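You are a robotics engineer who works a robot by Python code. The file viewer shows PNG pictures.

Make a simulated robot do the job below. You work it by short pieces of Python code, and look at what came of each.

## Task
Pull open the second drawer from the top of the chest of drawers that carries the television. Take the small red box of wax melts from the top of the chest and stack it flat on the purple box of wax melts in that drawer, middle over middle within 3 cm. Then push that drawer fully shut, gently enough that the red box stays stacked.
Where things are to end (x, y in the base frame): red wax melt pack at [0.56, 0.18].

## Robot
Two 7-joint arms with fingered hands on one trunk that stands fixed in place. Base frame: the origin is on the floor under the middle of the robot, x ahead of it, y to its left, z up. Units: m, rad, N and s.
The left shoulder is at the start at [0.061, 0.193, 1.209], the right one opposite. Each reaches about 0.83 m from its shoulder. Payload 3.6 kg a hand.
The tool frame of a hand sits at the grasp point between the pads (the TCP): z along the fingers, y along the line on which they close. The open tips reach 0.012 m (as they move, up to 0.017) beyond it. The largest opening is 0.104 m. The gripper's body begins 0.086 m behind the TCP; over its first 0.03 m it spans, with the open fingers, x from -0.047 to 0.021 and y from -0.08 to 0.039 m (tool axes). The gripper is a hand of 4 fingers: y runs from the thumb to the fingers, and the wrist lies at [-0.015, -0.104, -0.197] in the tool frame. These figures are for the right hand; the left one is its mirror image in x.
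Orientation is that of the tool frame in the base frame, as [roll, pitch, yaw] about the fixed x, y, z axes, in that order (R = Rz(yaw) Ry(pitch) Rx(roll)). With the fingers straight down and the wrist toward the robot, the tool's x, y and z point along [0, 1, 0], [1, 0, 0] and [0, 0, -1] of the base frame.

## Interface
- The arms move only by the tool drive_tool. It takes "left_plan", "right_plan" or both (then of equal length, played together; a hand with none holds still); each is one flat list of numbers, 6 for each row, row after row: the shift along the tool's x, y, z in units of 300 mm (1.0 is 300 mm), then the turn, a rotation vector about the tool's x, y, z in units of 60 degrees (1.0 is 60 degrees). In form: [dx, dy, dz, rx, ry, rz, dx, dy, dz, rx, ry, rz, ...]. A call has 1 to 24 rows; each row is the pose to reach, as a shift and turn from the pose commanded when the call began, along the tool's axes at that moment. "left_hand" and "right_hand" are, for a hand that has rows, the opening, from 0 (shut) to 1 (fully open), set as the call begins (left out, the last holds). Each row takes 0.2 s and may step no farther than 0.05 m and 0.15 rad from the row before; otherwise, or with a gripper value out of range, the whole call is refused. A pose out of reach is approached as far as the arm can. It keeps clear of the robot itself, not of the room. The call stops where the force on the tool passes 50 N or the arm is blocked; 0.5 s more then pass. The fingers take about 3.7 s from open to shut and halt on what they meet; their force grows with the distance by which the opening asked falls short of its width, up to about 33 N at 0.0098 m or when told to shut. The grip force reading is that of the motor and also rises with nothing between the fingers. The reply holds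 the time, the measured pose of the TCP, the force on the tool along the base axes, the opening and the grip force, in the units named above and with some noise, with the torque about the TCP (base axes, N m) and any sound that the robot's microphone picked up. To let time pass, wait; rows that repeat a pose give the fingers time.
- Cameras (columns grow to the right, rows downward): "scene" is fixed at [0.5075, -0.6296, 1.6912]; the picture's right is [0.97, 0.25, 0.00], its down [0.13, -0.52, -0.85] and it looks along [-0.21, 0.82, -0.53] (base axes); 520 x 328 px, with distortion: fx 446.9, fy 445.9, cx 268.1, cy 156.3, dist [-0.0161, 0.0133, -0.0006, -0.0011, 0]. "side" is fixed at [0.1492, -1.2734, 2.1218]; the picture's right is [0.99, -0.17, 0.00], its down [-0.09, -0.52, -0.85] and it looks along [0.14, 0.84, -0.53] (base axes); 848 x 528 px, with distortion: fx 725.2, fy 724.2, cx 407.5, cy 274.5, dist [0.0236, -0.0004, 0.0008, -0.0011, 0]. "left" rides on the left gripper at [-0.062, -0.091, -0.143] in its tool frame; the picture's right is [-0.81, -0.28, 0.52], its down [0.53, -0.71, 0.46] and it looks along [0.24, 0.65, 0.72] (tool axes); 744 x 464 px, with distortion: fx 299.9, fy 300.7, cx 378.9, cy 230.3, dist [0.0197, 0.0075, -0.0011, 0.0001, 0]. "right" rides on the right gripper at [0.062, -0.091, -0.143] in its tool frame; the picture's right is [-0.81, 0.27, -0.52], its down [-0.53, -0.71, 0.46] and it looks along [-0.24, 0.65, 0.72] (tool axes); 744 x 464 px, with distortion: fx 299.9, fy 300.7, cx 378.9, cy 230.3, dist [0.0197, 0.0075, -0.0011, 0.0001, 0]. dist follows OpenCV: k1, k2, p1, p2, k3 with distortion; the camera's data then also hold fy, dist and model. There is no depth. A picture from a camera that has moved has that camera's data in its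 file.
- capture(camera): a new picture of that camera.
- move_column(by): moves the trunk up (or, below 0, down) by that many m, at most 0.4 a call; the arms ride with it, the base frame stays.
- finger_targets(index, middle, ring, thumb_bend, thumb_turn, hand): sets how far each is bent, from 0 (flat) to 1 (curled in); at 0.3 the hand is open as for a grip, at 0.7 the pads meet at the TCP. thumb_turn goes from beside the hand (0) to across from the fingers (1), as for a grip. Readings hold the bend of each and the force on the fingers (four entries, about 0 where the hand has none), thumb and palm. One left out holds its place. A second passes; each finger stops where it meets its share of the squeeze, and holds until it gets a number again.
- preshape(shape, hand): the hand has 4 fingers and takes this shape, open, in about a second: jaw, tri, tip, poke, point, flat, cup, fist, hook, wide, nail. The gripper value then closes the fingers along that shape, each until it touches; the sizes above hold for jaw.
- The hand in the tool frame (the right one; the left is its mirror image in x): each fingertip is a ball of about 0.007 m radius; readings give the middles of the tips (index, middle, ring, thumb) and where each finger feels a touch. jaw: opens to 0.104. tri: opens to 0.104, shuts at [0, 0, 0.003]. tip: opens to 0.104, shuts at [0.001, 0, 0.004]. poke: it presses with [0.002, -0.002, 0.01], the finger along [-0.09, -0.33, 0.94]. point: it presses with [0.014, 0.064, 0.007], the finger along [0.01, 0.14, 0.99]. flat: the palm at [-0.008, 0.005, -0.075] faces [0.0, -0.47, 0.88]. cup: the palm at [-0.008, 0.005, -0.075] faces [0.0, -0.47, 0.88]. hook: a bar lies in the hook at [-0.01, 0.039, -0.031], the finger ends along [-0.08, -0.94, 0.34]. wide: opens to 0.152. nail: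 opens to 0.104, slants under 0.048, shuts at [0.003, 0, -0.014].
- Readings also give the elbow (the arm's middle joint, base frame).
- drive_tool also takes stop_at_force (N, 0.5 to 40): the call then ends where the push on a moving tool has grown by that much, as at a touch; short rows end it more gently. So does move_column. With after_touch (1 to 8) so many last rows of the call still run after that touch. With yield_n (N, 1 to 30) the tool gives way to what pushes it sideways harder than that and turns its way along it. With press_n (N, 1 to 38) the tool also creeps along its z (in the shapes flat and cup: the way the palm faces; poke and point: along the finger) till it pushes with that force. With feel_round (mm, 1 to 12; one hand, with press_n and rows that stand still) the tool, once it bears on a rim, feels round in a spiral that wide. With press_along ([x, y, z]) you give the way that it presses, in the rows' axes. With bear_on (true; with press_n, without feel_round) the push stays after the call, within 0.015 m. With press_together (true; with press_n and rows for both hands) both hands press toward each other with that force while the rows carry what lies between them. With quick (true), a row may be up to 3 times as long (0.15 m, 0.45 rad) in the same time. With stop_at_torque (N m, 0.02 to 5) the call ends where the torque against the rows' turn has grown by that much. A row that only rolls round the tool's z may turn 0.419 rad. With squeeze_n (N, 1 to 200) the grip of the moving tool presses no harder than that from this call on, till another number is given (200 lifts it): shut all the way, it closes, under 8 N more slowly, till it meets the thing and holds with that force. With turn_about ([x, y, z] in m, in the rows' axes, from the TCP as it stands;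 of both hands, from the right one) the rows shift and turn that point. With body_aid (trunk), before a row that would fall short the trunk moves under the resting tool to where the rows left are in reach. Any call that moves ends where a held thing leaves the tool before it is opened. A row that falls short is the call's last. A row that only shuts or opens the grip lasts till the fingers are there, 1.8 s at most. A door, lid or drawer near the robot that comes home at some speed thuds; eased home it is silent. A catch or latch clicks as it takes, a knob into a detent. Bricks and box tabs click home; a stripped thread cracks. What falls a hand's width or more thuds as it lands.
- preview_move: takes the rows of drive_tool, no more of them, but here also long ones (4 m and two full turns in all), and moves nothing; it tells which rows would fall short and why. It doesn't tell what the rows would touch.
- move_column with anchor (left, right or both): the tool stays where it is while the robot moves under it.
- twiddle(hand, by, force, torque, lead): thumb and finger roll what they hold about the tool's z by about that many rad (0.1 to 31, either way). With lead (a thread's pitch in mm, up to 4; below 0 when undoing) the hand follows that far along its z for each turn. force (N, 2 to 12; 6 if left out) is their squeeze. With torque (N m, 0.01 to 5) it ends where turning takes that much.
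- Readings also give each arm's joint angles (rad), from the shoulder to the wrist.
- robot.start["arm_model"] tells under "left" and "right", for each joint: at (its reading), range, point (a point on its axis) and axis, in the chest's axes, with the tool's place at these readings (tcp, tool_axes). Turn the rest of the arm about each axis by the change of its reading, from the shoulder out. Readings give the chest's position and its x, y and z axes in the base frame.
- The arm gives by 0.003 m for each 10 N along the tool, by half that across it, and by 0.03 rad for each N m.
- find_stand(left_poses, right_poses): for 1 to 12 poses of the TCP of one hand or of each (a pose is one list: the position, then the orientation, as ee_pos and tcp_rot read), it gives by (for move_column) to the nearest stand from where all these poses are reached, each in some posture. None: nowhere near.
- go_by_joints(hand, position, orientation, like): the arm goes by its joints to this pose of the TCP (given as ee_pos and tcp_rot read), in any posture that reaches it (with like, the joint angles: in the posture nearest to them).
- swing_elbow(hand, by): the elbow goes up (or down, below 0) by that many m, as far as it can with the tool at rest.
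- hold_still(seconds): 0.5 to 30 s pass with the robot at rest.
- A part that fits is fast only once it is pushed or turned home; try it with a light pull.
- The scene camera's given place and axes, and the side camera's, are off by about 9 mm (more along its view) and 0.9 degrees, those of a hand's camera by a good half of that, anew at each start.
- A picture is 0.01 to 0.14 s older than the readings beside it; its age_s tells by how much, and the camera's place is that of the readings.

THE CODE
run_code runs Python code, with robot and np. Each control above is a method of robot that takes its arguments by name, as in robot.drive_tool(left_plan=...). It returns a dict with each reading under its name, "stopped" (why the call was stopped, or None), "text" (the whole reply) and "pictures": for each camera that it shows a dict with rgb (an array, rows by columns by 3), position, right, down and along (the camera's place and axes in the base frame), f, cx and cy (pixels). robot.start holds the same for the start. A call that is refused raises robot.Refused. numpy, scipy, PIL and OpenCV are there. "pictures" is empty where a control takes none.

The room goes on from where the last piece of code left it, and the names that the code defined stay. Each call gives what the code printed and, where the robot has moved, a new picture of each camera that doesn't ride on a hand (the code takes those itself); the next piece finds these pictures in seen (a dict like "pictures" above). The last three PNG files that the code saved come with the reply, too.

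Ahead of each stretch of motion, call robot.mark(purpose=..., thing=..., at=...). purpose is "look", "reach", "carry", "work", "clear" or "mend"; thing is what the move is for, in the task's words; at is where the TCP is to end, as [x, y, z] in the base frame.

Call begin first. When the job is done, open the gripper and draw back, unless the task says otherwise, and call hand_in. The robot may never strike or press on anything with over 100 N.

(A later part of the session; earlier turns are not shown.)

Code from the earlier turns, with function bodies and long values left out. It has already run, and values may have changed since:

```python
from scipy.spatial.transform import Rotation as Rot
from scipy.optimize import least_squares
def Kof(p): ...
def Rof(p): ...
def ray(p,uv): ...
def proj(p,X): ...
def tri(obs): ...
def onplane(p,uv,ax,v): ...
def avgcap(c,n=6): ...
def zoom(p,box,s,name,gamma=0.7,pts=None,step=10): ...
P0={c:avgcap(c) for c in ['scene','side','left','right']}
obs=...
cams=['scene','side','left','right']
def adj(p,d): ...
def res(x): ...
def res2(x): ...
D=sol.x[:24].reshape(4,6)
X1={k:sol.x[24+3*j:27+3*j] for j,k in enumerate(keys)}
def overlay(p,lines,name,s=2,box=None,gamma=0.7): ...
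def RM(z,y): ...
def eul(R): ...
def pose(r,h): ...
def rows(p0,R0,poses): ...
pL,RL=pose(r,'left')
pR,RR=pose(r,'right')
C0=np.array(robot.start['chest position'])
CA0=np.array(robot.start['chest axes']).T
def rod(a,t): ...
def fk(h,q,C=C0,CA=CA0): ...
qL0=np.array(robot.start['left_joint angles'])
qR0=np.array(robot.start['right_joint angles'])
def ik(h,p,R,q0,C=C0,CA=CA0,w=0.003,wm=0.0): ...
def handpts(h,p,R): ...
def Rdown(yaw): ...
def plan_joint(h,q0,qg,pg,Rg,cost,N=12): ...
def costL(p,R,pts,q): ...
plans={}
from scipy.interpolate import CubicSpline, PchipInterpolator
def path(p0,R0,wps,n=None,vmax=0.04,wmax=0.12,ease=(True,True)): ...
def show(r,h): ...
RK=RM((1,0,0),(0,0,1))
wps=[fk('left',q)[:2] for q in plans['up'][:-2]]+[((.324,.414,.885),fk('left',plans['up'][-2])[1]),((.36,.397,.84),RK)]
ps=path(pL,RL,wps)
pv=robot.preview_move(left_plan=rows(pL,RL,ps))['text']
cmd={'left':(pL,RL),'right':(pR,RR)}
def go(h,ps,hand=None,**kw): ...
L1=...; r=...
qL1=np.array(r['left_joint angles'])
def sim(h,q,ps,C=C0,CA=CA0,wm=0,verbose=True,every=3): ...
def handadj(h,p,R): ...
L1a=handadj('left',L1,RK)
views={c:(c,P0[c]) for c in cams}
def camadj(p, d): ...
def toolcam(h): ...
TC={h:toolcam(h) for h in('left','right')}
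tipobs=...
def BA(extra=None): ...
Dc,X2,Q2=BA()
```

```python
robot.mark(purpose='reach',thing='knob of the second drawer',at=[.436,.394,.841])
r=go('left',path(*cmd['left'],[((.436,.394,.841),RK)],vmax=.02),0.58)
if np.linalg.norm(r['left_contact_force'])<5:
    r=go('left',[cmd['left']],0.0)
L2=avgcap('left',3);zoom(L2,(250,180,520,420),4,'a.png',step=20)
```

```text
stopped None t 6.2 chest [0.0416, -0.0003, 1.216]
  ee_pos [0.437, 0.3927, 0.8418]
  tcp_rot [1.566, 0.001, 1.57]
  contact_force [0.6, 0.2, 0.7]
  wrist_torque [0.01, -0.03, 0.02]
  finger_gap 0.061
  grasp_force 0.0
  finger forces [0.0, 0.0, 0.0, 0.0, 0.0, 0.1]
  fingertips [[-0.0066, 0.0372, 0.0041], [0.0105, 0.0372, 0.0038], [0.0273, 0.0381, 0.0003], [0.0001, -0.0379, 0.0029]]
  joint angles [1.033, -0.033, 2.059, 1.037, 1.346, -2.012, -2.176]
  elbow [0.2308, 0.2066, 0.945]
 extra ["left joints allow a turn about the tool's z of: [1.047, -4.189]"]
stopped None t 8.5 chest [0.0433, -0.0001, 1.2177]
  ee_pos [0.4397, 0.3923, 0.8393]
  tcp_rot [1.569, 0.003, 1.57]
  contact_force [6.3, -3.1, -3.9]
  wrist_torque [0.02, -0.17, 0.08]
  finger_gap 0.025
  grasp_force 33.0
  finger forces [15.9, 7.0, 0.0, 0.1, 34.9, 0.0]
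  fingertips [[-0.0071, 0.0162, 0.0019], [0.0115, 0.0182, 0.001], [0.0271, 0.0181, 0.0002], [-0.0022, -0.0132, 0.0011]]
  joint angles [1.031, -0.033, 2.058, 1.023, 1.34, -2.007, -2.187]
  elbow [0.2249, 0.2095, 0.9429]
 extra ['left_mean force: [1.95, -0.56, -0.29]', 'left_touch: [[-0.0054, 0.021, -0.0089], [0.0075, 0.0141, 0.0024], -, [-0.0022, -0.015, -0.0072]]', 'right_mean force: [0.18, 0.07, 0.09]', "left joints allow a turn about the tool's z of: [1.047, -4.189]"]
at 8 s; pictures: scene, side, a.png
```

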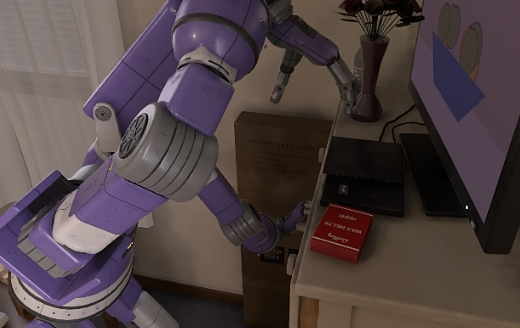

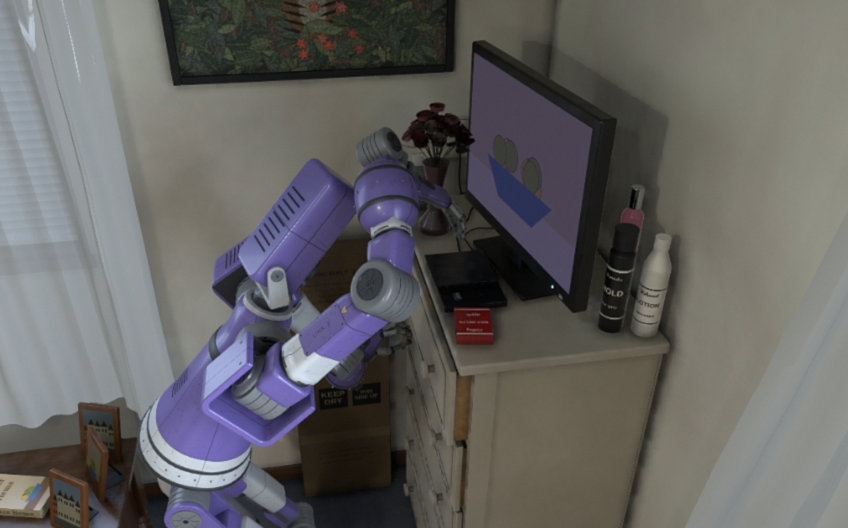

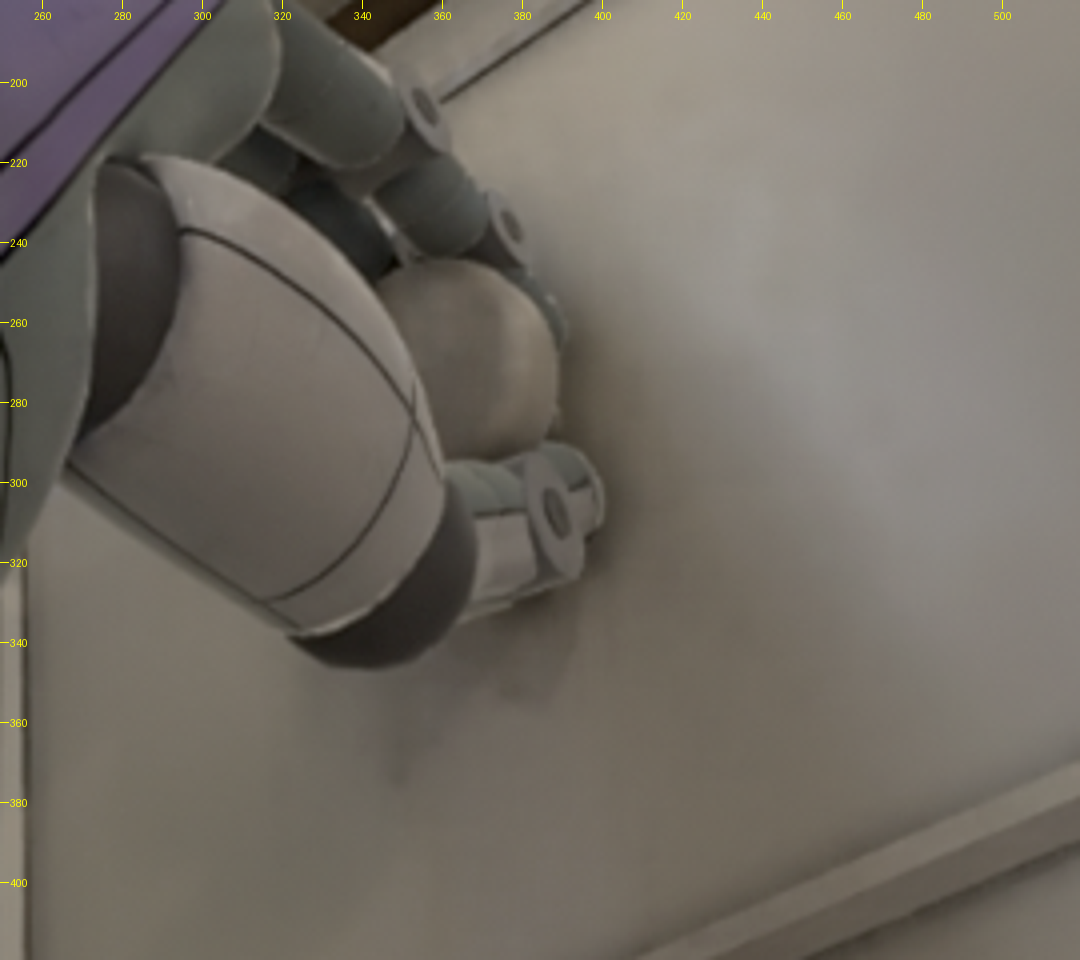

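```python
robot.mark(purpose='work',thing='second drawer (pull open)',at=[.18,.394,.841])
r=go('left',path(*cmd['left'],[((.236,.394,.841),RK)],vmax=.013))
R1=avgcap('right',4);zoom(R1,(0,0,744,464),2,'a.png',step=50)
L3=avgcap('left',2);zoom(L3,(0,0,744,464),1,'b.png',step=50)
```

```text
stopped None t 12.6 chest [0.0434, -0.0006, 1.2177]
  ee_pos [0.2395, 0.392, 0.8386]
  tcp_rot [1.566, 0.002, 1.569]
  contact_force [5.6, -7.6, 0.2]
  wrist_torque [0.06, -0.09, 0.13]
  finger_gap 0.0238
  grasp_force 33.0
  finger forces [21.8, 8.5, 0.1, 0.0, 32.3, 0.0]
  fingertips [[-0.0049, 0.0163, 0.0026], [0.0109, 0.0181, 0.0016], [0.0271, 0.0172, -0.001], [-0.0007, -0.0128, 0.0013]]
  joint angles [0.534, -0.155, 1.81, 1.241, 2.021, -2.018, -1.883]
  elbow [0.0868, 0.1729, 0.8979]
 extra ['left_touch: [[-0.0059, 0.0216, -0.0078], [0.0089, 0.0136, 0.0015], -, [-0.0008, -0.0146, -0.0088]]', "left joints allow a turn about the tool's z of: [1.222, -0.524]"]
at 13 s; pictures: scene, side, a.png, b.png
```

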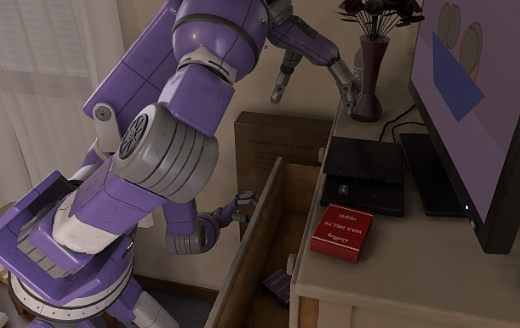

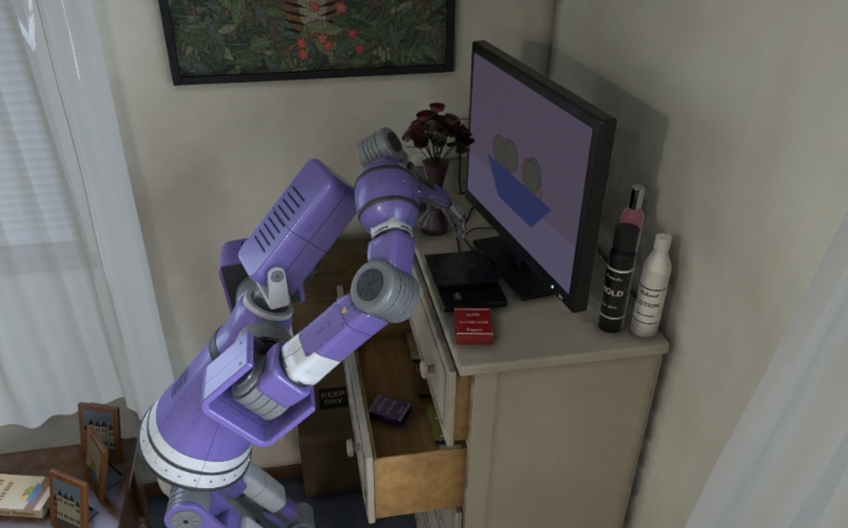

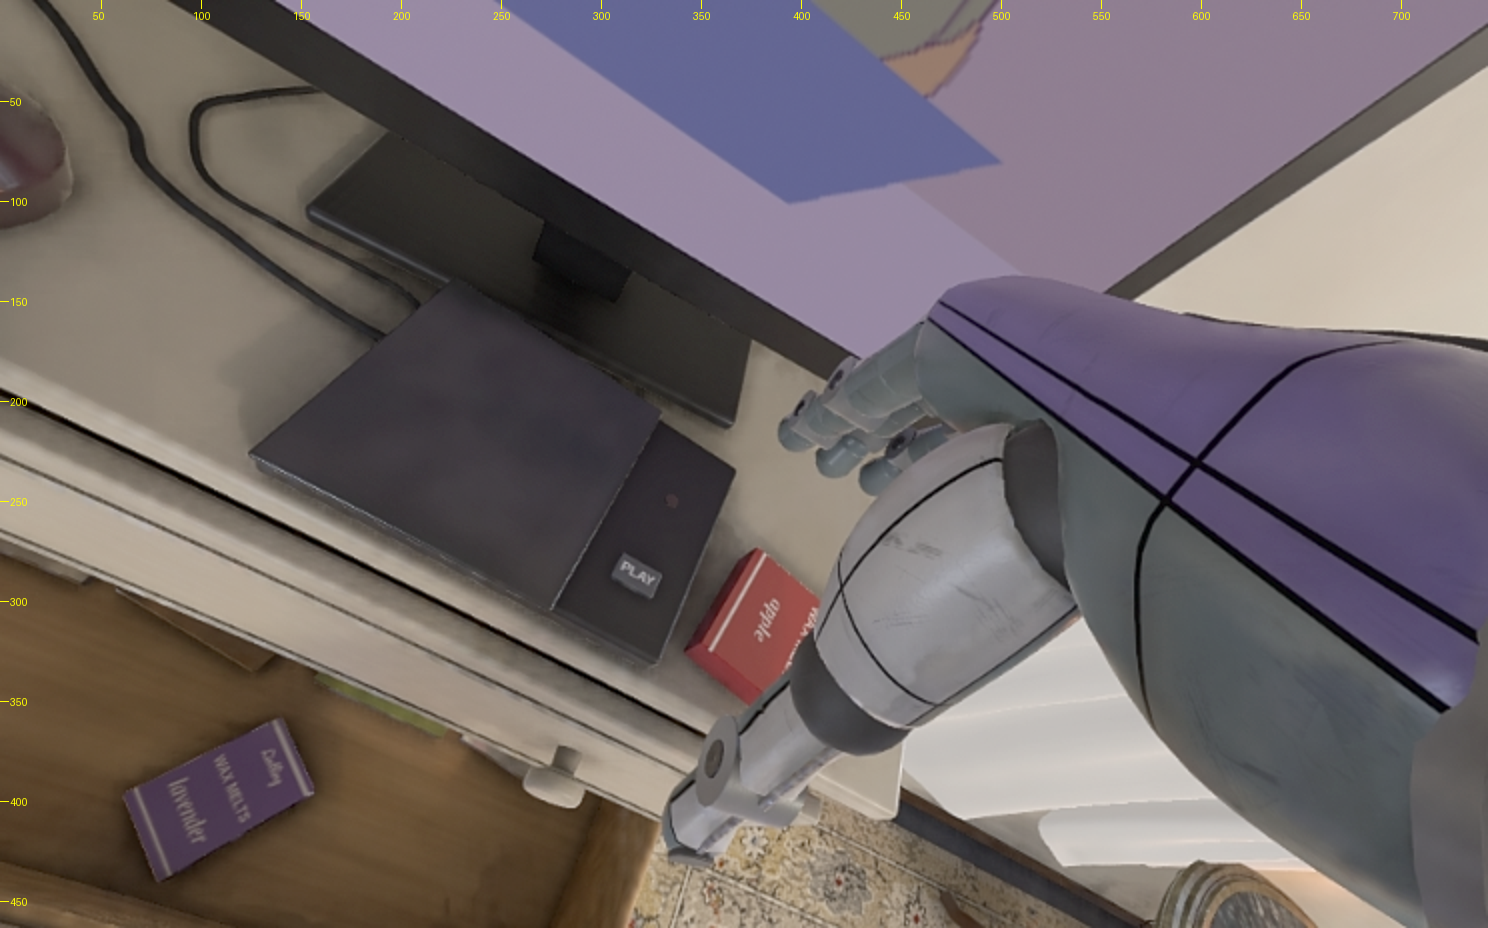

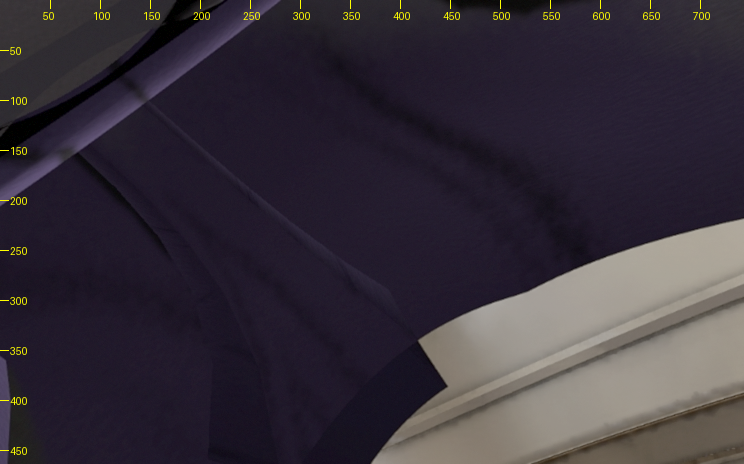

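```python
S1=avgcap('side');Sc1=avgcap('scene')
zoom(R1,(40,340,180,464),8,'a.png',gamma=.6)
zoom(S1,(335,370,475,528),7,'b.png',gamma=.5)
zoom(Sc1,(195,230,310,328),9,'c.png',gamma=.5)
```

```text
at 13 s; pictures: a.png, b.png, c.png
```

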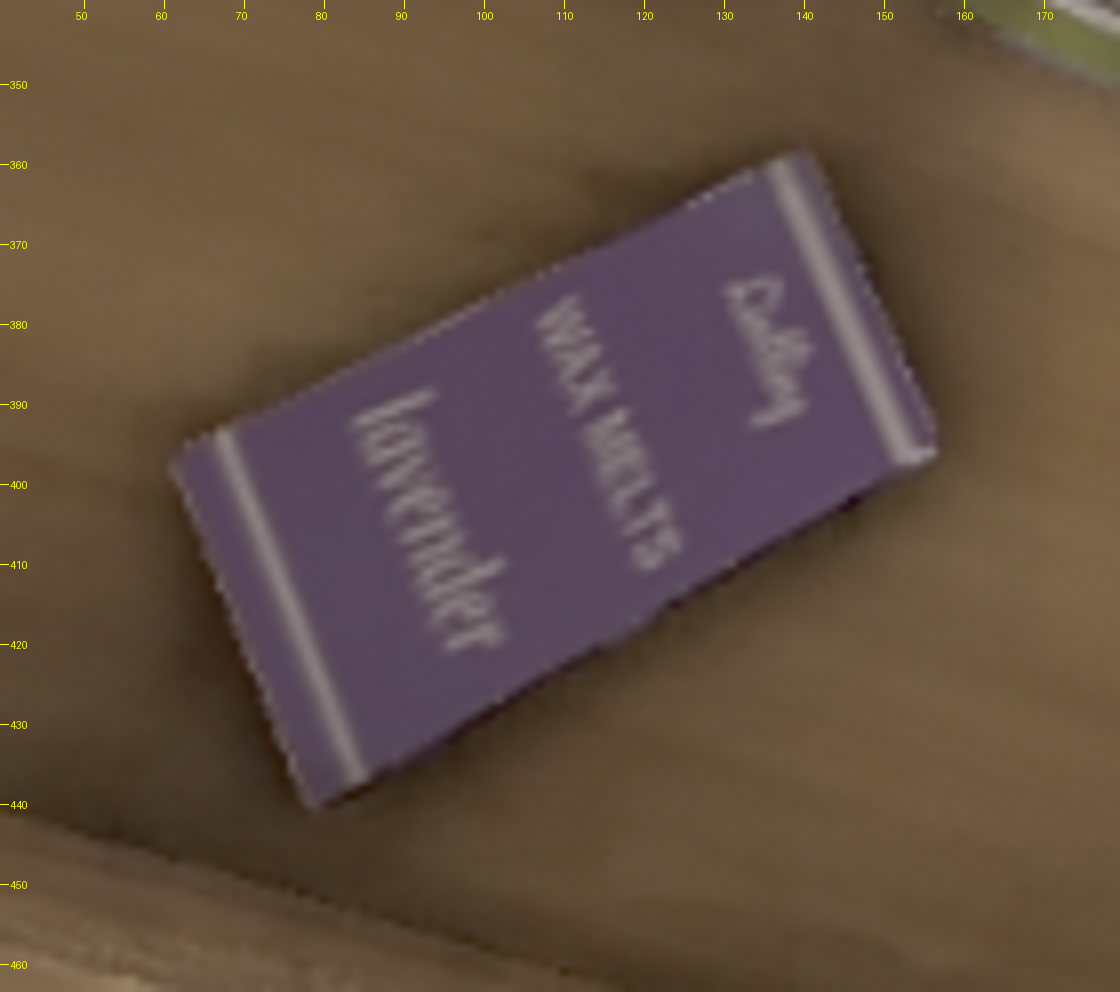

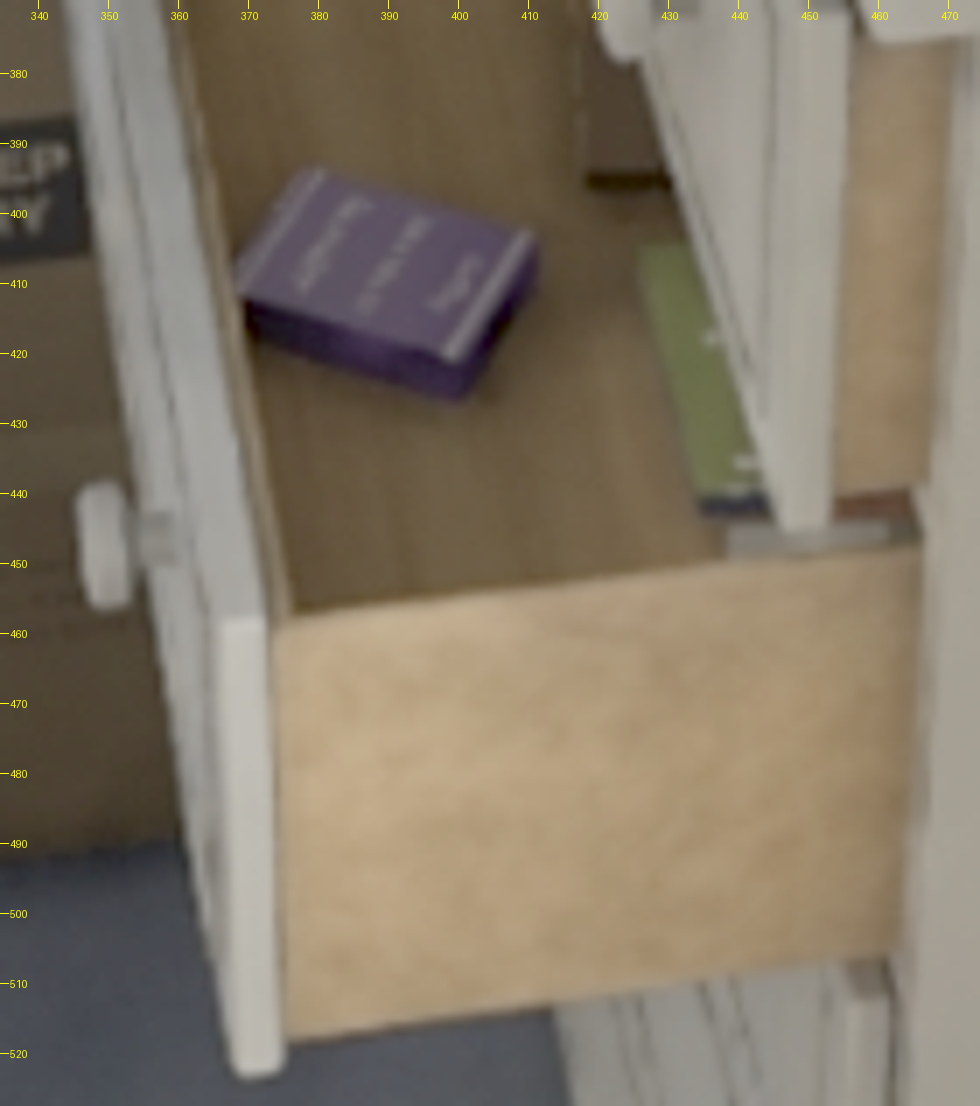

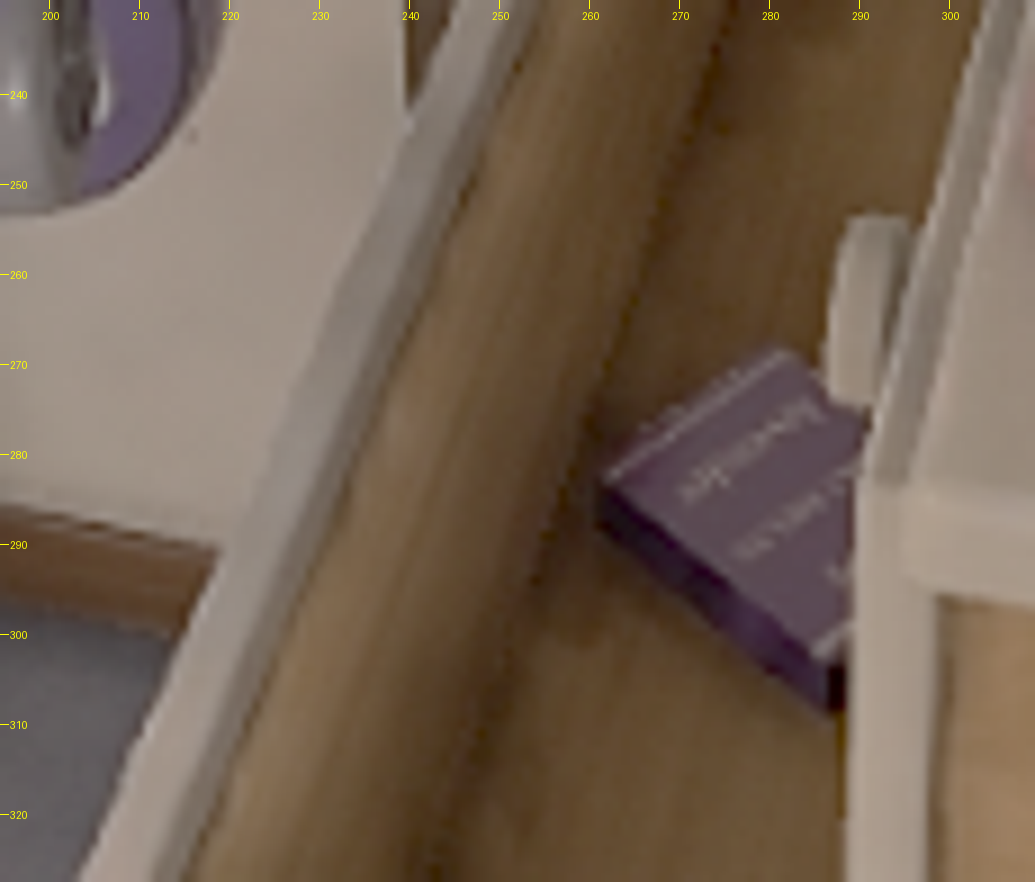

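```python
views['R1']=('right',R1)
obs['pA']={'R1':(60.7,397),'side':(379,393),'scene':(281,267.5)}
obs['pB']={'R1':(78.3,441),'side':(367.3,410.3),'scene':(261,282)}
obs['pC']={'R1':(157,396),'side':(400.3,421.3),'scene':(286.3,303.3)}
obs['pD']={'R1':(140.3,357.5),'side':(411.5,403.3)}
obs['pCb']={'side':(400.3,427.3),'scene':(286.3,309.3)}
Dc,X2,Q2=BA(lambda X:[(X[k][2]-X['pA'][2])/.001 for k in('pB','pC','pD')]+list((X['pCb']-X['pC'])[:2]/.001))
for k in X2:
    if k[0] in 'pb' : print(k,X2[k])
PC=np.mean([X2[k] for k in('pA','pB','pC','pD')],0);print('purple',PC)
w=(X2['pA']-X2['pB']+X2['pD']-X2['pC'])/2;l=(X2['pA']-X2['pD']+X2['pB']-X2['pC'])/2
print(np.linalg.norm(w),np.degrees(np.arctan2(w[1],w[0])),np.linalg.norm(l),np.degrees(np.arctan2(l[1],l[0])))
RC=np.mean([X2[k] for k in('bFL','bFR','bNL','bNR')],0);print('red',RC)
w=(X2['bFR']-X2['bFL']+X2['bNR']-X2['bNL'])/2;l=(X2['bFL']-X2['bNL']+X2['bFR']-X2['bNR'])/2
print(np.linalg.norm(w),np.degrees(np.arctan2(w[1],w[0])),np.linalg.norm(l),np.degrees(np.arctan2(l[1],l[0])))
for n,uv,z in [('outer',(222.5,280),.945),('fascia back',(229.5,280),.945),('inner',(234.5,280),.925),('floor',(259,280),.75)]: print(n,onplane(Q2['scene'],uv,2,z))
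print(onplane(Q2['side'],(366,458),2,.945),onplane(Q2['side'],(372,458),2,.945),onplane(Q2['side'],(376.5,457),1,-.14),onplane(Q2['side'],(349.5,447.3),2,.8404))
print(onplane(Q2['R1'],(60,447),2,.75),onplane(Q2['R1'],(160,340),2,.77),onplane(Q2['R1'],(126,335),2,.77))
print(r['right_joint angles'],r['chest axes'],r['trunk travel left (down, up)'])
```

```text
cost 28.99863784051228
bFL [ 0.4662 -0.0202  1.2238]
bFR [ 0.5399 -0.0336  1.224 ]
bNL [ 0.4493 -0.117   1.2232]
bNR [ 0.5229 -0.1307  1.2235]
bNLb [ 0.4493 -0.1174  1.1999]
bNRb [ 0.523  -0.1317  1.2016]
bFLb [ 0.4672 -0.0201  1.2007]
play [0.4843 0.0275 1.2215]
pA [0.3288 0.2359 0.775 ]
pB [0.2881 0.1732 0.7749]
pC [0.3701 0.1175 0.7752]
pD [0.4127 0.1811 0.775 ]
pCb [0.3701 0.1175 0.7536]
purple [0.3499 0.1769 0.775 ]
0.07563805737670559 56.597133150085995 0.09966151615910587 146.3620129433485
red [ 0.4946 -0.0754  1.2236]
0.07489831127791143 -10.409352337156973 0.09843065033947404 80.08386672646151
outer [0.2472 0.0092 0.945 ]
fascia back [0.2621 0.0128 0.945 ]
inner [0.2663 0.0326 0.925 ]
floor [0.2757 0.1993 0.75  ]
[ 0.2513 -0.1569  0.945 ] [ 0.264  -0.1591  0.945 ] [ 0.276  -0.14    0.9262] [ 0.2255 -0.017   0.8404]
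[0.2746 0.1912 0.75  ] [0.4511 0.1742 0.77  ] [0.4372 0.2267 0.77  ]
[2.71, 0.195, -1.178, 1.4, -1.574, 1.981, -1.925] [[0.91, 0.0001, -0.4146], [0.0, 1.0, 0.0002], [0.4146, -0.0002, 0.91]] [-0.44, 0.096]
at 13 s; pictures: none, as the robot has not moved
```

```python
def armpts(h,r):
    C=np.array(r['chest position']);CA=np.array(r['chest axes']).T
    return fk(h,np.array(r[h+'_joint angles']),C,CA)[2]
zoom(Q2['side'],(190,25,400,185),6,'a.png',pts=proj(Q2['side'],np.r_[[P0['left']['position']],armpts('left',robot.start)[3:]]),gamma=.6)
zoom(Sc1,(150,170,280,270),9,'b.png',pts=proj(Q2['scene'],np.r_[[L3['position']],armpts('left',r)[3:]]),gamma=.5)
zoom(Sc1,(90,0,380,210),4,'c.png',pts=proj(Q2['scene'],np.r_[[R1['position']],armpts('right',r)[3:]]),gamma=.6)
```

```text
at 13 s; pictures: a.png, b.png, c.png
```

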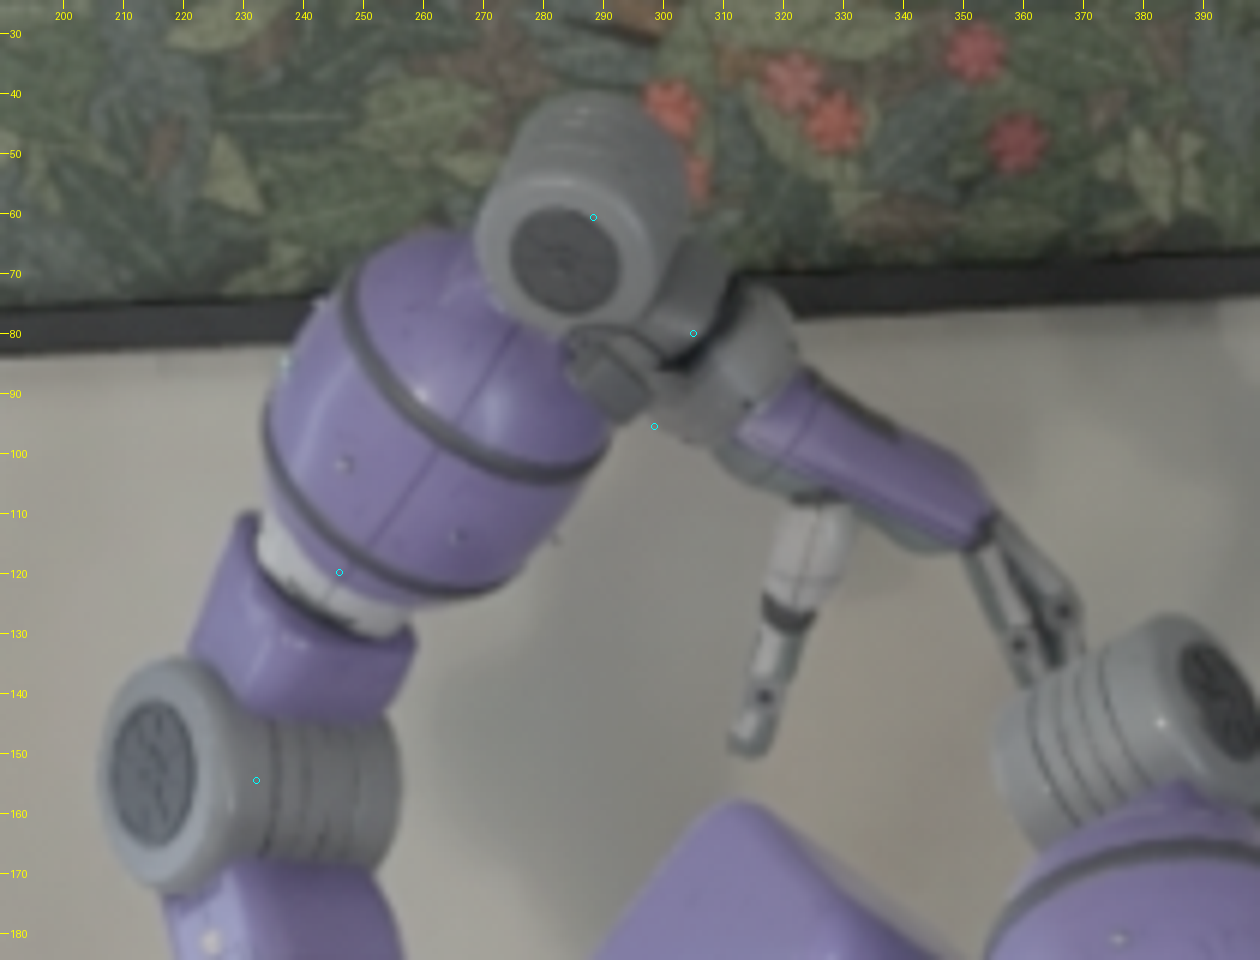

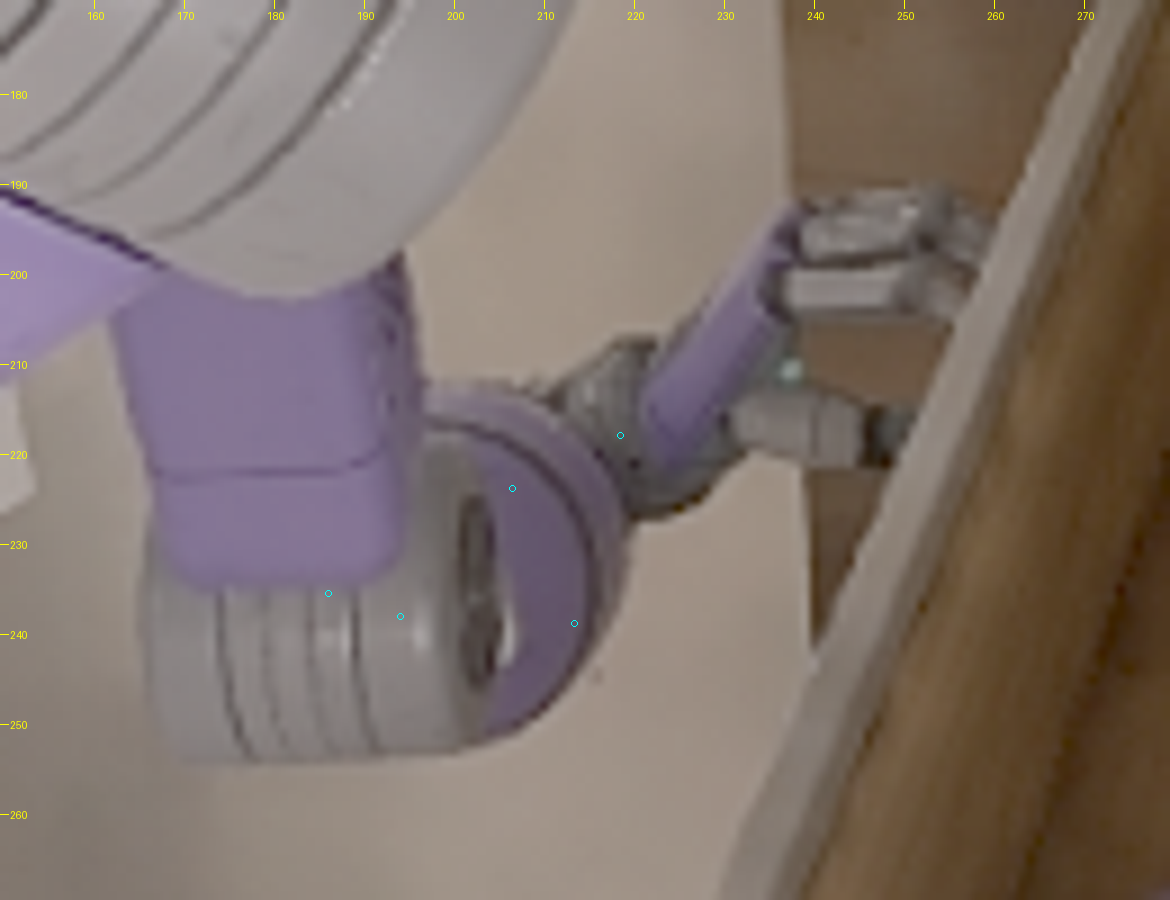

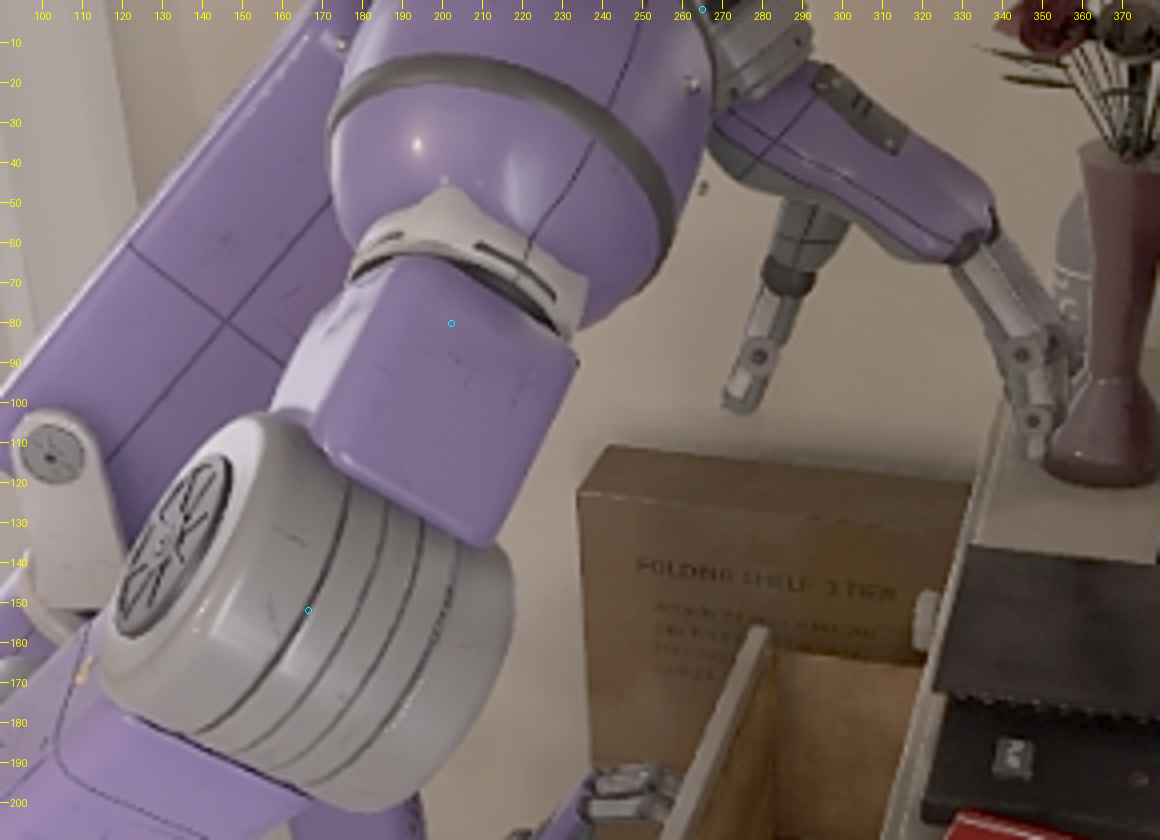

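```python
def Rg(yaw,lean,tilt=0):  # lean: upper part of the hand toward -x of the tool
    return Rdown(yaw)@Rot.from_rotvec([0,np.radians(lean),0]).as_matrix()@Rot.from_rotvec([np.radians(tilt),0,0]).as_matrix()
def spheres(q):
    p,R,pts=fk('right',q);sh,el,wr=pts[1],pts[3],pts[5];f=(pts[4]-wr)/np.linalg.norm(pts[4]-wr)
    s={'el':(el,.072),'ua':((sh+el)/2,.055),'fa':(pts[4],.055),'bulge':(wr+.11*f,.068),'wr':(wr,.052),'j7':(pts[6],.04)}
    for n,(c,rad) in dict(cam=((.0656,-.101,-.154),.02),palm=((-.015,-.04,-.115),.04),kn=((-.013,.025,-.07),.035),fi=((-.011,.052,-.02),.012)).items(): s[n]=(p+R@np.array(c),rad)
    return s
def boxd(c,lo,hi): 
    d=np.maximum(np.array(lo)-c,c-np.array(hi));return np.linalg.norm(np.maximum(d,0))+min(d.max(),0)
def clear(q,e):
    O={'d1':((.42,-.16,.95),(.9,.54,1.17)),'top':((.44,-.187,0),(.9,.57,1.2)),'knob':((.395,-.038,1.036),(.43,.004,1.078)),
       'fascia':((.247-e,-.16,.73),(.263-e,.54,.947)),'inner':((.26-e,-.15,.73),(.276-e,.53,.928)),'sidew':((.26-e,-.15,.73),(.5,-.13,.928)),'tv':((.64,-.15,1.25),(.75,.5,1.7)),'dvd':((.44,-.005,1.2),(.59,.21,1.23))}
    out=[]
    for n,(c,rad) in spheres(q).items():
        for o,(lo_,hi_) in O.items(): out.append((round(boxd(c,lo_,hi_)-rad,3),n,o))
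    return sorted(out)
def simR(q,ps,e,every=2):
    for i,(p,R) in enumerate(ps):
        q,er=ik('right',np.array(p),R,q)
        if i%every==0 or i==len(ps)-1: print('  ',i,np.array(p).round(3),q.round(2),'el',fk('right',q)[2][3].round(2),round(er,3),[(float(a),b,c) for a,b,c in clear(q,e)[:3]])
    return q
print(robot.preview_move(left_plan=rows(*cmd['left'],[((x,.393,.841),RK) for x in (.2,.18,.16,.15,.14,.13)]))['text'].split('\n')[0])
e=.075
for lean,yaw in((15,60),):
    G=np.array([.4946,-.0754,1.216]);T=np.array([.35-e,.177,.791])
    a=path(pR,RR,[(G+[0,0,.06],Rg(-10.3,lean)),(G,Rg(-10.3,lean))])
    W=[(G+[-.005,0,.04],Rg(-8,lean)),((.43,-.01,1.275),Rg(20,lean)),((.345,.1,1.21),Rg(50,lean)),((.295,.165,1.07),Rg(yaw,lean)),(T+[.004,0,.14],Rg(yaw,lean)),(T,Rg(yaw,lean))]
    b=path(G,Rg(-10.3,lean),W)
    q=simR(qR0,a,e,3);q=simR(q,b,e,1)
    print(robot.preview_move(right_plan=rows(pR,RR,[a[-4],a[-1]]+b[:22]))['text'].split('\n')[0])
```

```text
left hand would fall short: row 2, 3, 4, 5, 6 (row 2: the arm would meet the robot's body; short by 0.016 m and 0.0 rad; another posture of the arm reaches the last pose; with body_aid the robot looks for a place from which the rows are in reach)
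   0 [0.43  0.013 1.381] [ 2.68  0.24 -1.18  1.43 -1.59  1.96 -1.91] el [ 0.29 -0.24  1.41] 0.0 [(0.146, 'fi', 'tv'), (0.151, 'kn', 'tv'), (0.159, 'fi', 'dvd')]
   3 [ 0.486 -0.063  1.319] [ 2.47  0.56 -1.18  1.69 -1.67  1.8  -1.79] el [ 0.3  -0.33  1.35] 0.0 [(0.094, 'fi', 'tv'), (0.099, 'kn', 'tv'), (0.121, 'fi', 'dvd')]
   6 [ 0.495 -0.075  1.23 ] [ 2.3   0.69 -1.22  1.93 -1.78  1.67 -1.67] el [ 0.3  -0.37  1.29] 0.0 [(0.035, 'fi', 'top'), (0.059, 'kn', 'top'), (0.065, 'fi', 'd1')]
   7 [ 0.495 -0.075  1.216] [ 2.27  0.71 -1.24  1.97 -1.8   1.65 -1.65] el [ 0.3  -0.37  1.29] 0.0 [(0.02, 'fi', 'top'), (0.045, 'kn', 'top'), (0.05, 'fi', 'd1')]
   0 [ 0.493 -0.075  1.233] [ 2.3   0.69 -1.22  1.93 -1.77  1.67 -1.68] el [ 0.3  -0.37  1.29] 0.0 [(0.037, 'fi', 'top'), (0.062, 'kn', 'top'), (0.067, 'fi', 'd1')]
   1 [ 0.49  -0.075  1.256] [ 2.34  0.68 -1.19  1.88 -1.72  1.69 -1.73] el [ 0.3  -0.37  1.3 ] 0.0 [(0.061, 'fi', 'top'), (0.085, 'kn', 'top'), (0.089, 'fi', 'tv')]
   2 [ 0.48  -0.069  1.264] [ 2.34  0.68 -1.16  1.88 -1.68  1.67 -1.8 ] el [ 0.3  -0.37  1.31] 0.0 [(0.069, 'fi', 'top'), (0.085, 'fi', 'dvd'), (0.094, 'kn', 'top')]
   3 [ 0.466 -0.054  1.27 ] [ 2.34  0.67 -1.13  1.89 -1.63  1.65 -1.87] el [ 0.3  -0.37  1.31] 0.0 [(0.072, 'fi', 'dvd'), (0.075, 'fi', 'top'), (0.096, 'kn', 'dvd')]
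   4 [ 0.45  -0.034  1.274] [ 2.33  0.64 -1.1   1.89 -1.58  1.62 -1.95] el [ 0.31 -0.36  1.31] 0.0 [(0.057, 'fi', 'dvd'), (0.078, 'fi', 'top'), (0.086, 'kn', 'dvd')]
   5 [ 0.433 -0.013  1.275] [ 2.32  0.61 -1.07  1.89 -1.54  1.58 -2.02] el [ 0.31 -0.35  1.31] 0.0 [(0.05, 'fi', 'dvd'), (0.078, 'kn', 'dvd'), (0.079, 'fi', 'top')]
   6 [0.415 0.008 1.272] [ 2.3   0.57 -1.06  1.91 -1.5   1.55 -2.07] el [ 0.32 -0.34  1.3 ] 0.0 [(0.046, 'fi', 'dvd'), (0.071, 'kn', 'dvd'), (0.076, 'fi', 'top')]
   7 [0.395 0.034 1.26 ] [ 2.27  0.52 -1.05  1.93 -1.48  1.51 -2.12] el [ 0.33 -0.33  1.3 ] 0.0 [(0.035, 'fi', 'dvd'), (0.06, 'kn', 'dvd'), (0.065, 'fi', 'top')]
   8 [0.375 0.061 1.244] [ 2.23  0.46 -1.05  1.97 -1.48  1.46 -2.17] el [ 0.34 -0.31  1.29] 0.0 [(0.022, 'fi', 'dvd'), (0.047, 'kn', 'dvd'), (0.05, 'fi', 'top')]
   9 [0.356 0.086 1.224] [ 2.19  0.41 -1.07  2.   -1.5   1.41 -2.19] el [ 0.35 -0.29  1.28] 0.0 [(0.027, 'fi', 'dvd'), (0.038, 'kn', 'dvd'), (0.043, 'fi', 'top')]
   10 [0.34  0.106 1.203] [ 2.16  0.36 -1.1   2.03 -1.53  1.37 -2.2 ] el [ 0.36 -0.28  1.27] 0.0 [(0.036, 'kn', 'dvd'), (0.043, 'fi', 'dvd'), (0.046, 'fi', 'top')]
   11 [0.326 0.126 1.174] [ 2.11  0.31 -1.15  2.06 -1.59  1.32 -2.19] el [ 0.36 -0.26  1.25] 0.0 [(0.04, 'kn', 'dvd'), (0.043, 'fi', 'd1'), (0.049, 'kn', 'top')]
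   12 [0.313 0.144 1.139] [ 2.05  0.27 -1.21  2.1  -1.68  1.27 -2.18] el [ 0.37 -0.25  1.24] 0.0 [(0.03, 'el', 'top'), (0.041, 'kn', 'd1'), (0.045, 'fa', 'top')]
   13 [0.302 0.158 1.101] [ 1.99  0.23 -1.28  2.12 -1.78  1.22 -2.16] el [ 0.37 -0.24  1.21] 0.0 [(0.015, 'el', 'top'), (0.028, 'fa', 'top'), (0.03, 'el', 'd1')]
   14 [0.294 0.166 1.064] [ 1.93  0.21 -1.36  2.15 -1.89  1.19 -2.13] el [ 0.37 -0.23  1.19] 0.0 [(0.011, 'el', 'top'), (0.013, 'fa', 'd1'), (0.018, 'el', 'd1')]
   15 [0.288 0.171 1.027] [ 1.86  0.2  -1.44  2.16 -2.01  1.16 -2.11] el [ 0.37 -0.23  1.17] 0.0 [(0.003, 'fa', 'd1'), (0.01, 'el', 'top'), (0.013, 'el', 'd1')]
   16 [0.283 0.175 0.988] [ 1.78  0.2  -1.51  2.16 -2.13  1.12 -2.09] el [ 0.36 -0.23  1.14] 0.0 [(0.007, 'fa', 'd1'), (0.013, 'el', 'top'), (0.014, 'el', 'd1')]
   17 [0.28  0.177 0.948] [ 1.7   0.2  -1.59  2.13 -2.24  1.08 -2.09] el [ 0.36 -0.23  1.12] 0.0 [(0.013, 'fa', 'd1'), (0.018, 'el', 'd1'), (0.019, 'bulge', 'knob')]
   18 [0.278 0.177 0.91 ] [ 1.63  0.2  -1.65  2.1  -2.34  1.03 -2.11] el [ 0.35 -0.23  1.09] 0.0 [(0.011, 'bulge', 'knob'), (0.02, 'fa', 'd1'), (0.026, 'el', 'd1')]
   19 [0.277 0.177 0.871] [ 1.56  0.21 -1.71  2.04 -2.43  0.97 -2.12] el [ 0.34 -0.23  1.07] 0.0 [(0.015, 'bulge', 'knob'), (0.027, 'fa', 'd1'), (0.034, 'el', 'd1')]
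   20 [0.275 0.177 0.832] [ 1.49  0.21 -1.76  1.97 -2.5   0.91 -2.14] el [ 0.33 -0.23  1.05] 0.0 [(0.021, 'bulge', 'knob'), (0.033, 'cam', 'fascia'), (0.036, 'fa', 'd1')]
   21 [0.275 0.177 0.805] [ 1.44  0.21 -1.79  1.91 -2.55  0.86 -2.16] el [ 0.32 -0.23  1.04] 0.0 [(0.008, 'cam', 'fascia'), (0.023, 'cam', 'inner'), (0.028, 'fa', 'sidew')]
   22 [0.275 0.177 0.791] [ 1.42  0.2  -1.8   1.88 -2.57  0.83 -2.16] el [ 0.32 -0.23  1.03] 0.0 [(-0.001, 'cam', 'fascia'), (0.009, 'cam', 'inner'), (0.019, 'fa', 'sidew')]
every row is in reach
at 13 s; pictures: scene, side
```

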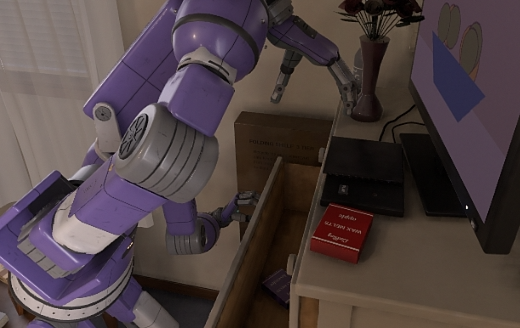

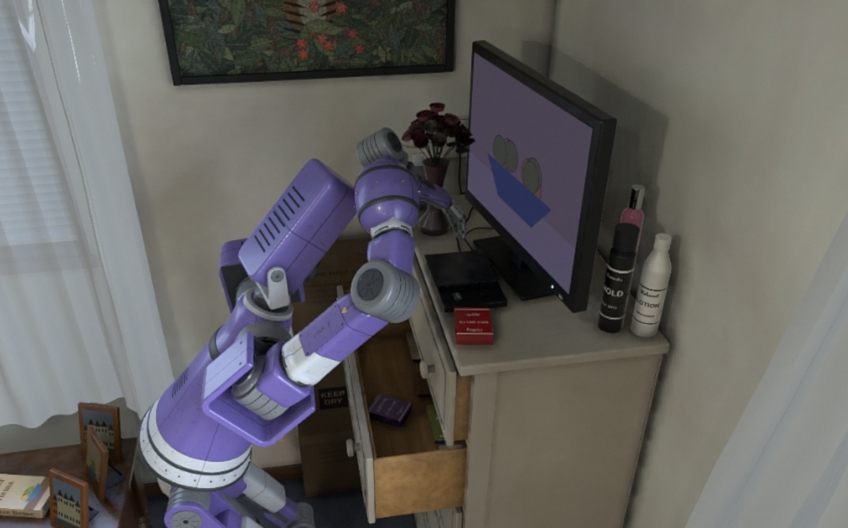

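```python
for ax,n in enumerate('xyz'):
    for ang in (-20,-10,-5,5,10,20):
        if n!='z' and abs(ang)>10: continue
        v=np.zeros(3);v[ax]=np.radians(ang)
        xs=(.21,.19,.18,.17,.16,.15,.14,.13)
        ps=[((x,.393,.841),RK@Rot.from_rotvec(v*min(1,(.236-x)/.066)).as_matrix()) for x in xs]
        q=sim('left',np.array(r['left_joint angles']),ps[:5],verbose=False)
        print(n,ang,fk('left',q)[2][3].round(2),fk('left',q)[2][5].round(2),robot.preview_move(left_plan=rows(*cmd['left'],ps))['text'].split('\n')[0][:130])
```

```text
x -10 [-0.03  0.2   0.91] [-0.02  0.41  0.7 ] every row is in reach
x -5 [-0.01  0.18  0.9 ] [-0.03  0.41  0.72] left hand would fall short: row 2, 3, 4, 5, 6, 7, 8 (row 2: the arm would meet the robot's body; short by 0.01 m and 0.017 rad; an
x 5 [0.02 0.17 0.9 ] [-0.05  0.41  0.75] left hand would fall short: row 3, 4, 5, 6, 7, 8 (row 3: the arm would meet the robot's body; short by 0.01 m and 0.017 rad; anoth
x 10 [0.03 0.16 0.9 ] [-0.05  0.41  0.77] left hand would fall short: row 3, 4, 5, 6, 7, 8 (row 3: the arm would meet the robot's body; short by 0.006 m and 0.017 rad; anot
y -10 [-0.03  0.21  0.91] [-0.03  0.44  0.74] every row is in reach
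y -5 [-0.01  0.19  0.9 ] [-0.04  0.43  0.74] every row is in reach
y 5 [0.03 0.16 0.9 ] [-0.04  0.39  0.74] left hand would fall short: row 3, 4, 5, 6, 7, 8 (row 3: the arm would meet the robot's body; short by 0.006 m and 0.0 rad; anothe
y 10 [0.05 0.15 0.9 ] [-0.04  0.37  0.74] left hand would fall short: row 5, 6, 7, 8 (row 5: the arm would meet the robot's body; short by 0.009 m and 0.0 rad; another post
z -20 [0.05 0.15 0.9 ] [-0.04  0.37  0.74] left hand would fall short: row 8 (row 8: the arm would meet the robot's body; short by 0.01 m and 0.0 rad; another posture of the
z -10 [0.04 0.16 0.9 ] [-0.04  0.39  0.74] left hand would fall short: row 5, 6, 7, 8 (row 5: the arm would meet the robot's body; short by 0.01 m and 0.0 rad; another postu
z -5 [0.02 0.17 0.9 ] [-0.04  0.4   0.74] left hand would fall short: row 3, 4, 5, 6, 7, 8 (row 3: the arm would meet the robot's body; short by 0.007 m and 0.017 rad; anot
z 5 [-0.01  0.18  0.9 ] [-0.04  0.42  0.74] left hand would fall short: row 2, 3, 4, 5, 6, 7, 8 (row 2: the arm would meet the robot's body; short by 0.012 m and 0.017 rad; a
z 10 [-0.02  0.19  0.9 ] [-0.04  0.43  0.74] left hand would fall short: row 2, 3 (row 2: the arm would meet the robot's body; short by 0.016 m and 0.035 rad; another posture 
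z 20 [-0.04  0.2   0.91] [-0.04  0.44  0.75] every row is in reach
at 13 s; pictures: scene, side
```

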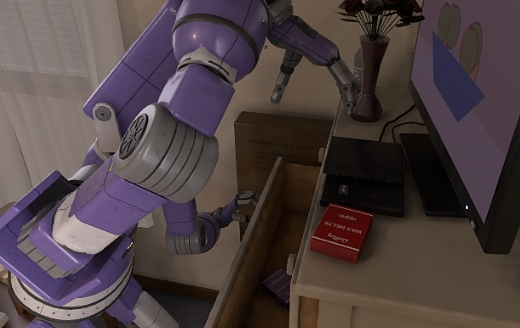

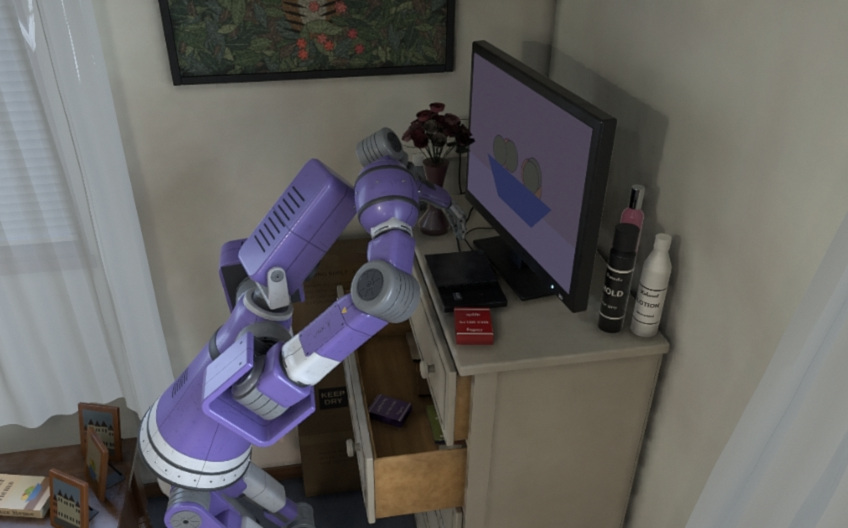

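```python
def RKy(a): return RK@Rot.from_rotvec([0,np.radians(a),0]).as_matrix()
ps=[((x,.394-.002*min(1,(.236-x)/.04),.841),RKy(-6*min(1,(.236-x)/.055))) for x in np.linspace(.236,.152,8)[1:]]
pv=robot.preview_move(left_plan=rows(*cmd['left'],ps))['text'];print(pv)
if pv.startswith('every'):
    robot.mark(purpose='work',thing='second drawer (pull open)',at=[.152,.392,.841])
    r=go('left',ps,stop_at_force=14)
    R2=avgcap('right',4);S2=avgcap('side');Sc2=avgcap('scene')
    zoom(R2,(0,300,260,464),5,'a.png',gamma=.6)
```

```text
every row is in reach
left fingertips at the last pose, as now bent (base frame): [[0.153, 0.386, 0.856], [0.155, 0.402, 0.858], [0.155, 0.418, 0.857], [0.153, 0.39, 0.827]]
stopped None t 16.5 chest [0.0432, -0.0002, 1.2175]
  ee_pos [0.1549, 0.3895, 0.8381]
  tcp_rot [1.563, 0.006, 1.475]
  contact_force [6.9, -3.1, -0.2]
  wrist_torque [-0.16, -0.26, 0.43]
  finger_gap 0.023
  grasp_force 33.4
  finger forces [17.3, 18.8, 1.8, 0.0, 30.7, 0.0]
  fingertips [[-0.0067, 0.0166, 0.0018], [0.0109, 0.0181, 0.0016], [0.0271, 0.0172, -0.001], [-0.0002, -0.0131, 0.001]]
  joint angles [0.175, -0.096, 1.492, 1.126, 2.382, -2.007, -1.932]
  elbow [-0.015, 0.1935, 0.9052]
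 extra ['left_touch: [[-0.0066, 0.0209, -0.0092], [0.0126, 0.0145, 0.0051], [0.0313, 0.0152, 0.009], [0.0001, -0.0144, -0.0104]]', "left joints allow a turn about the tool's z of: [0.873, 0.0]"]
at 16 s; pictures: scene, side, a.png
```

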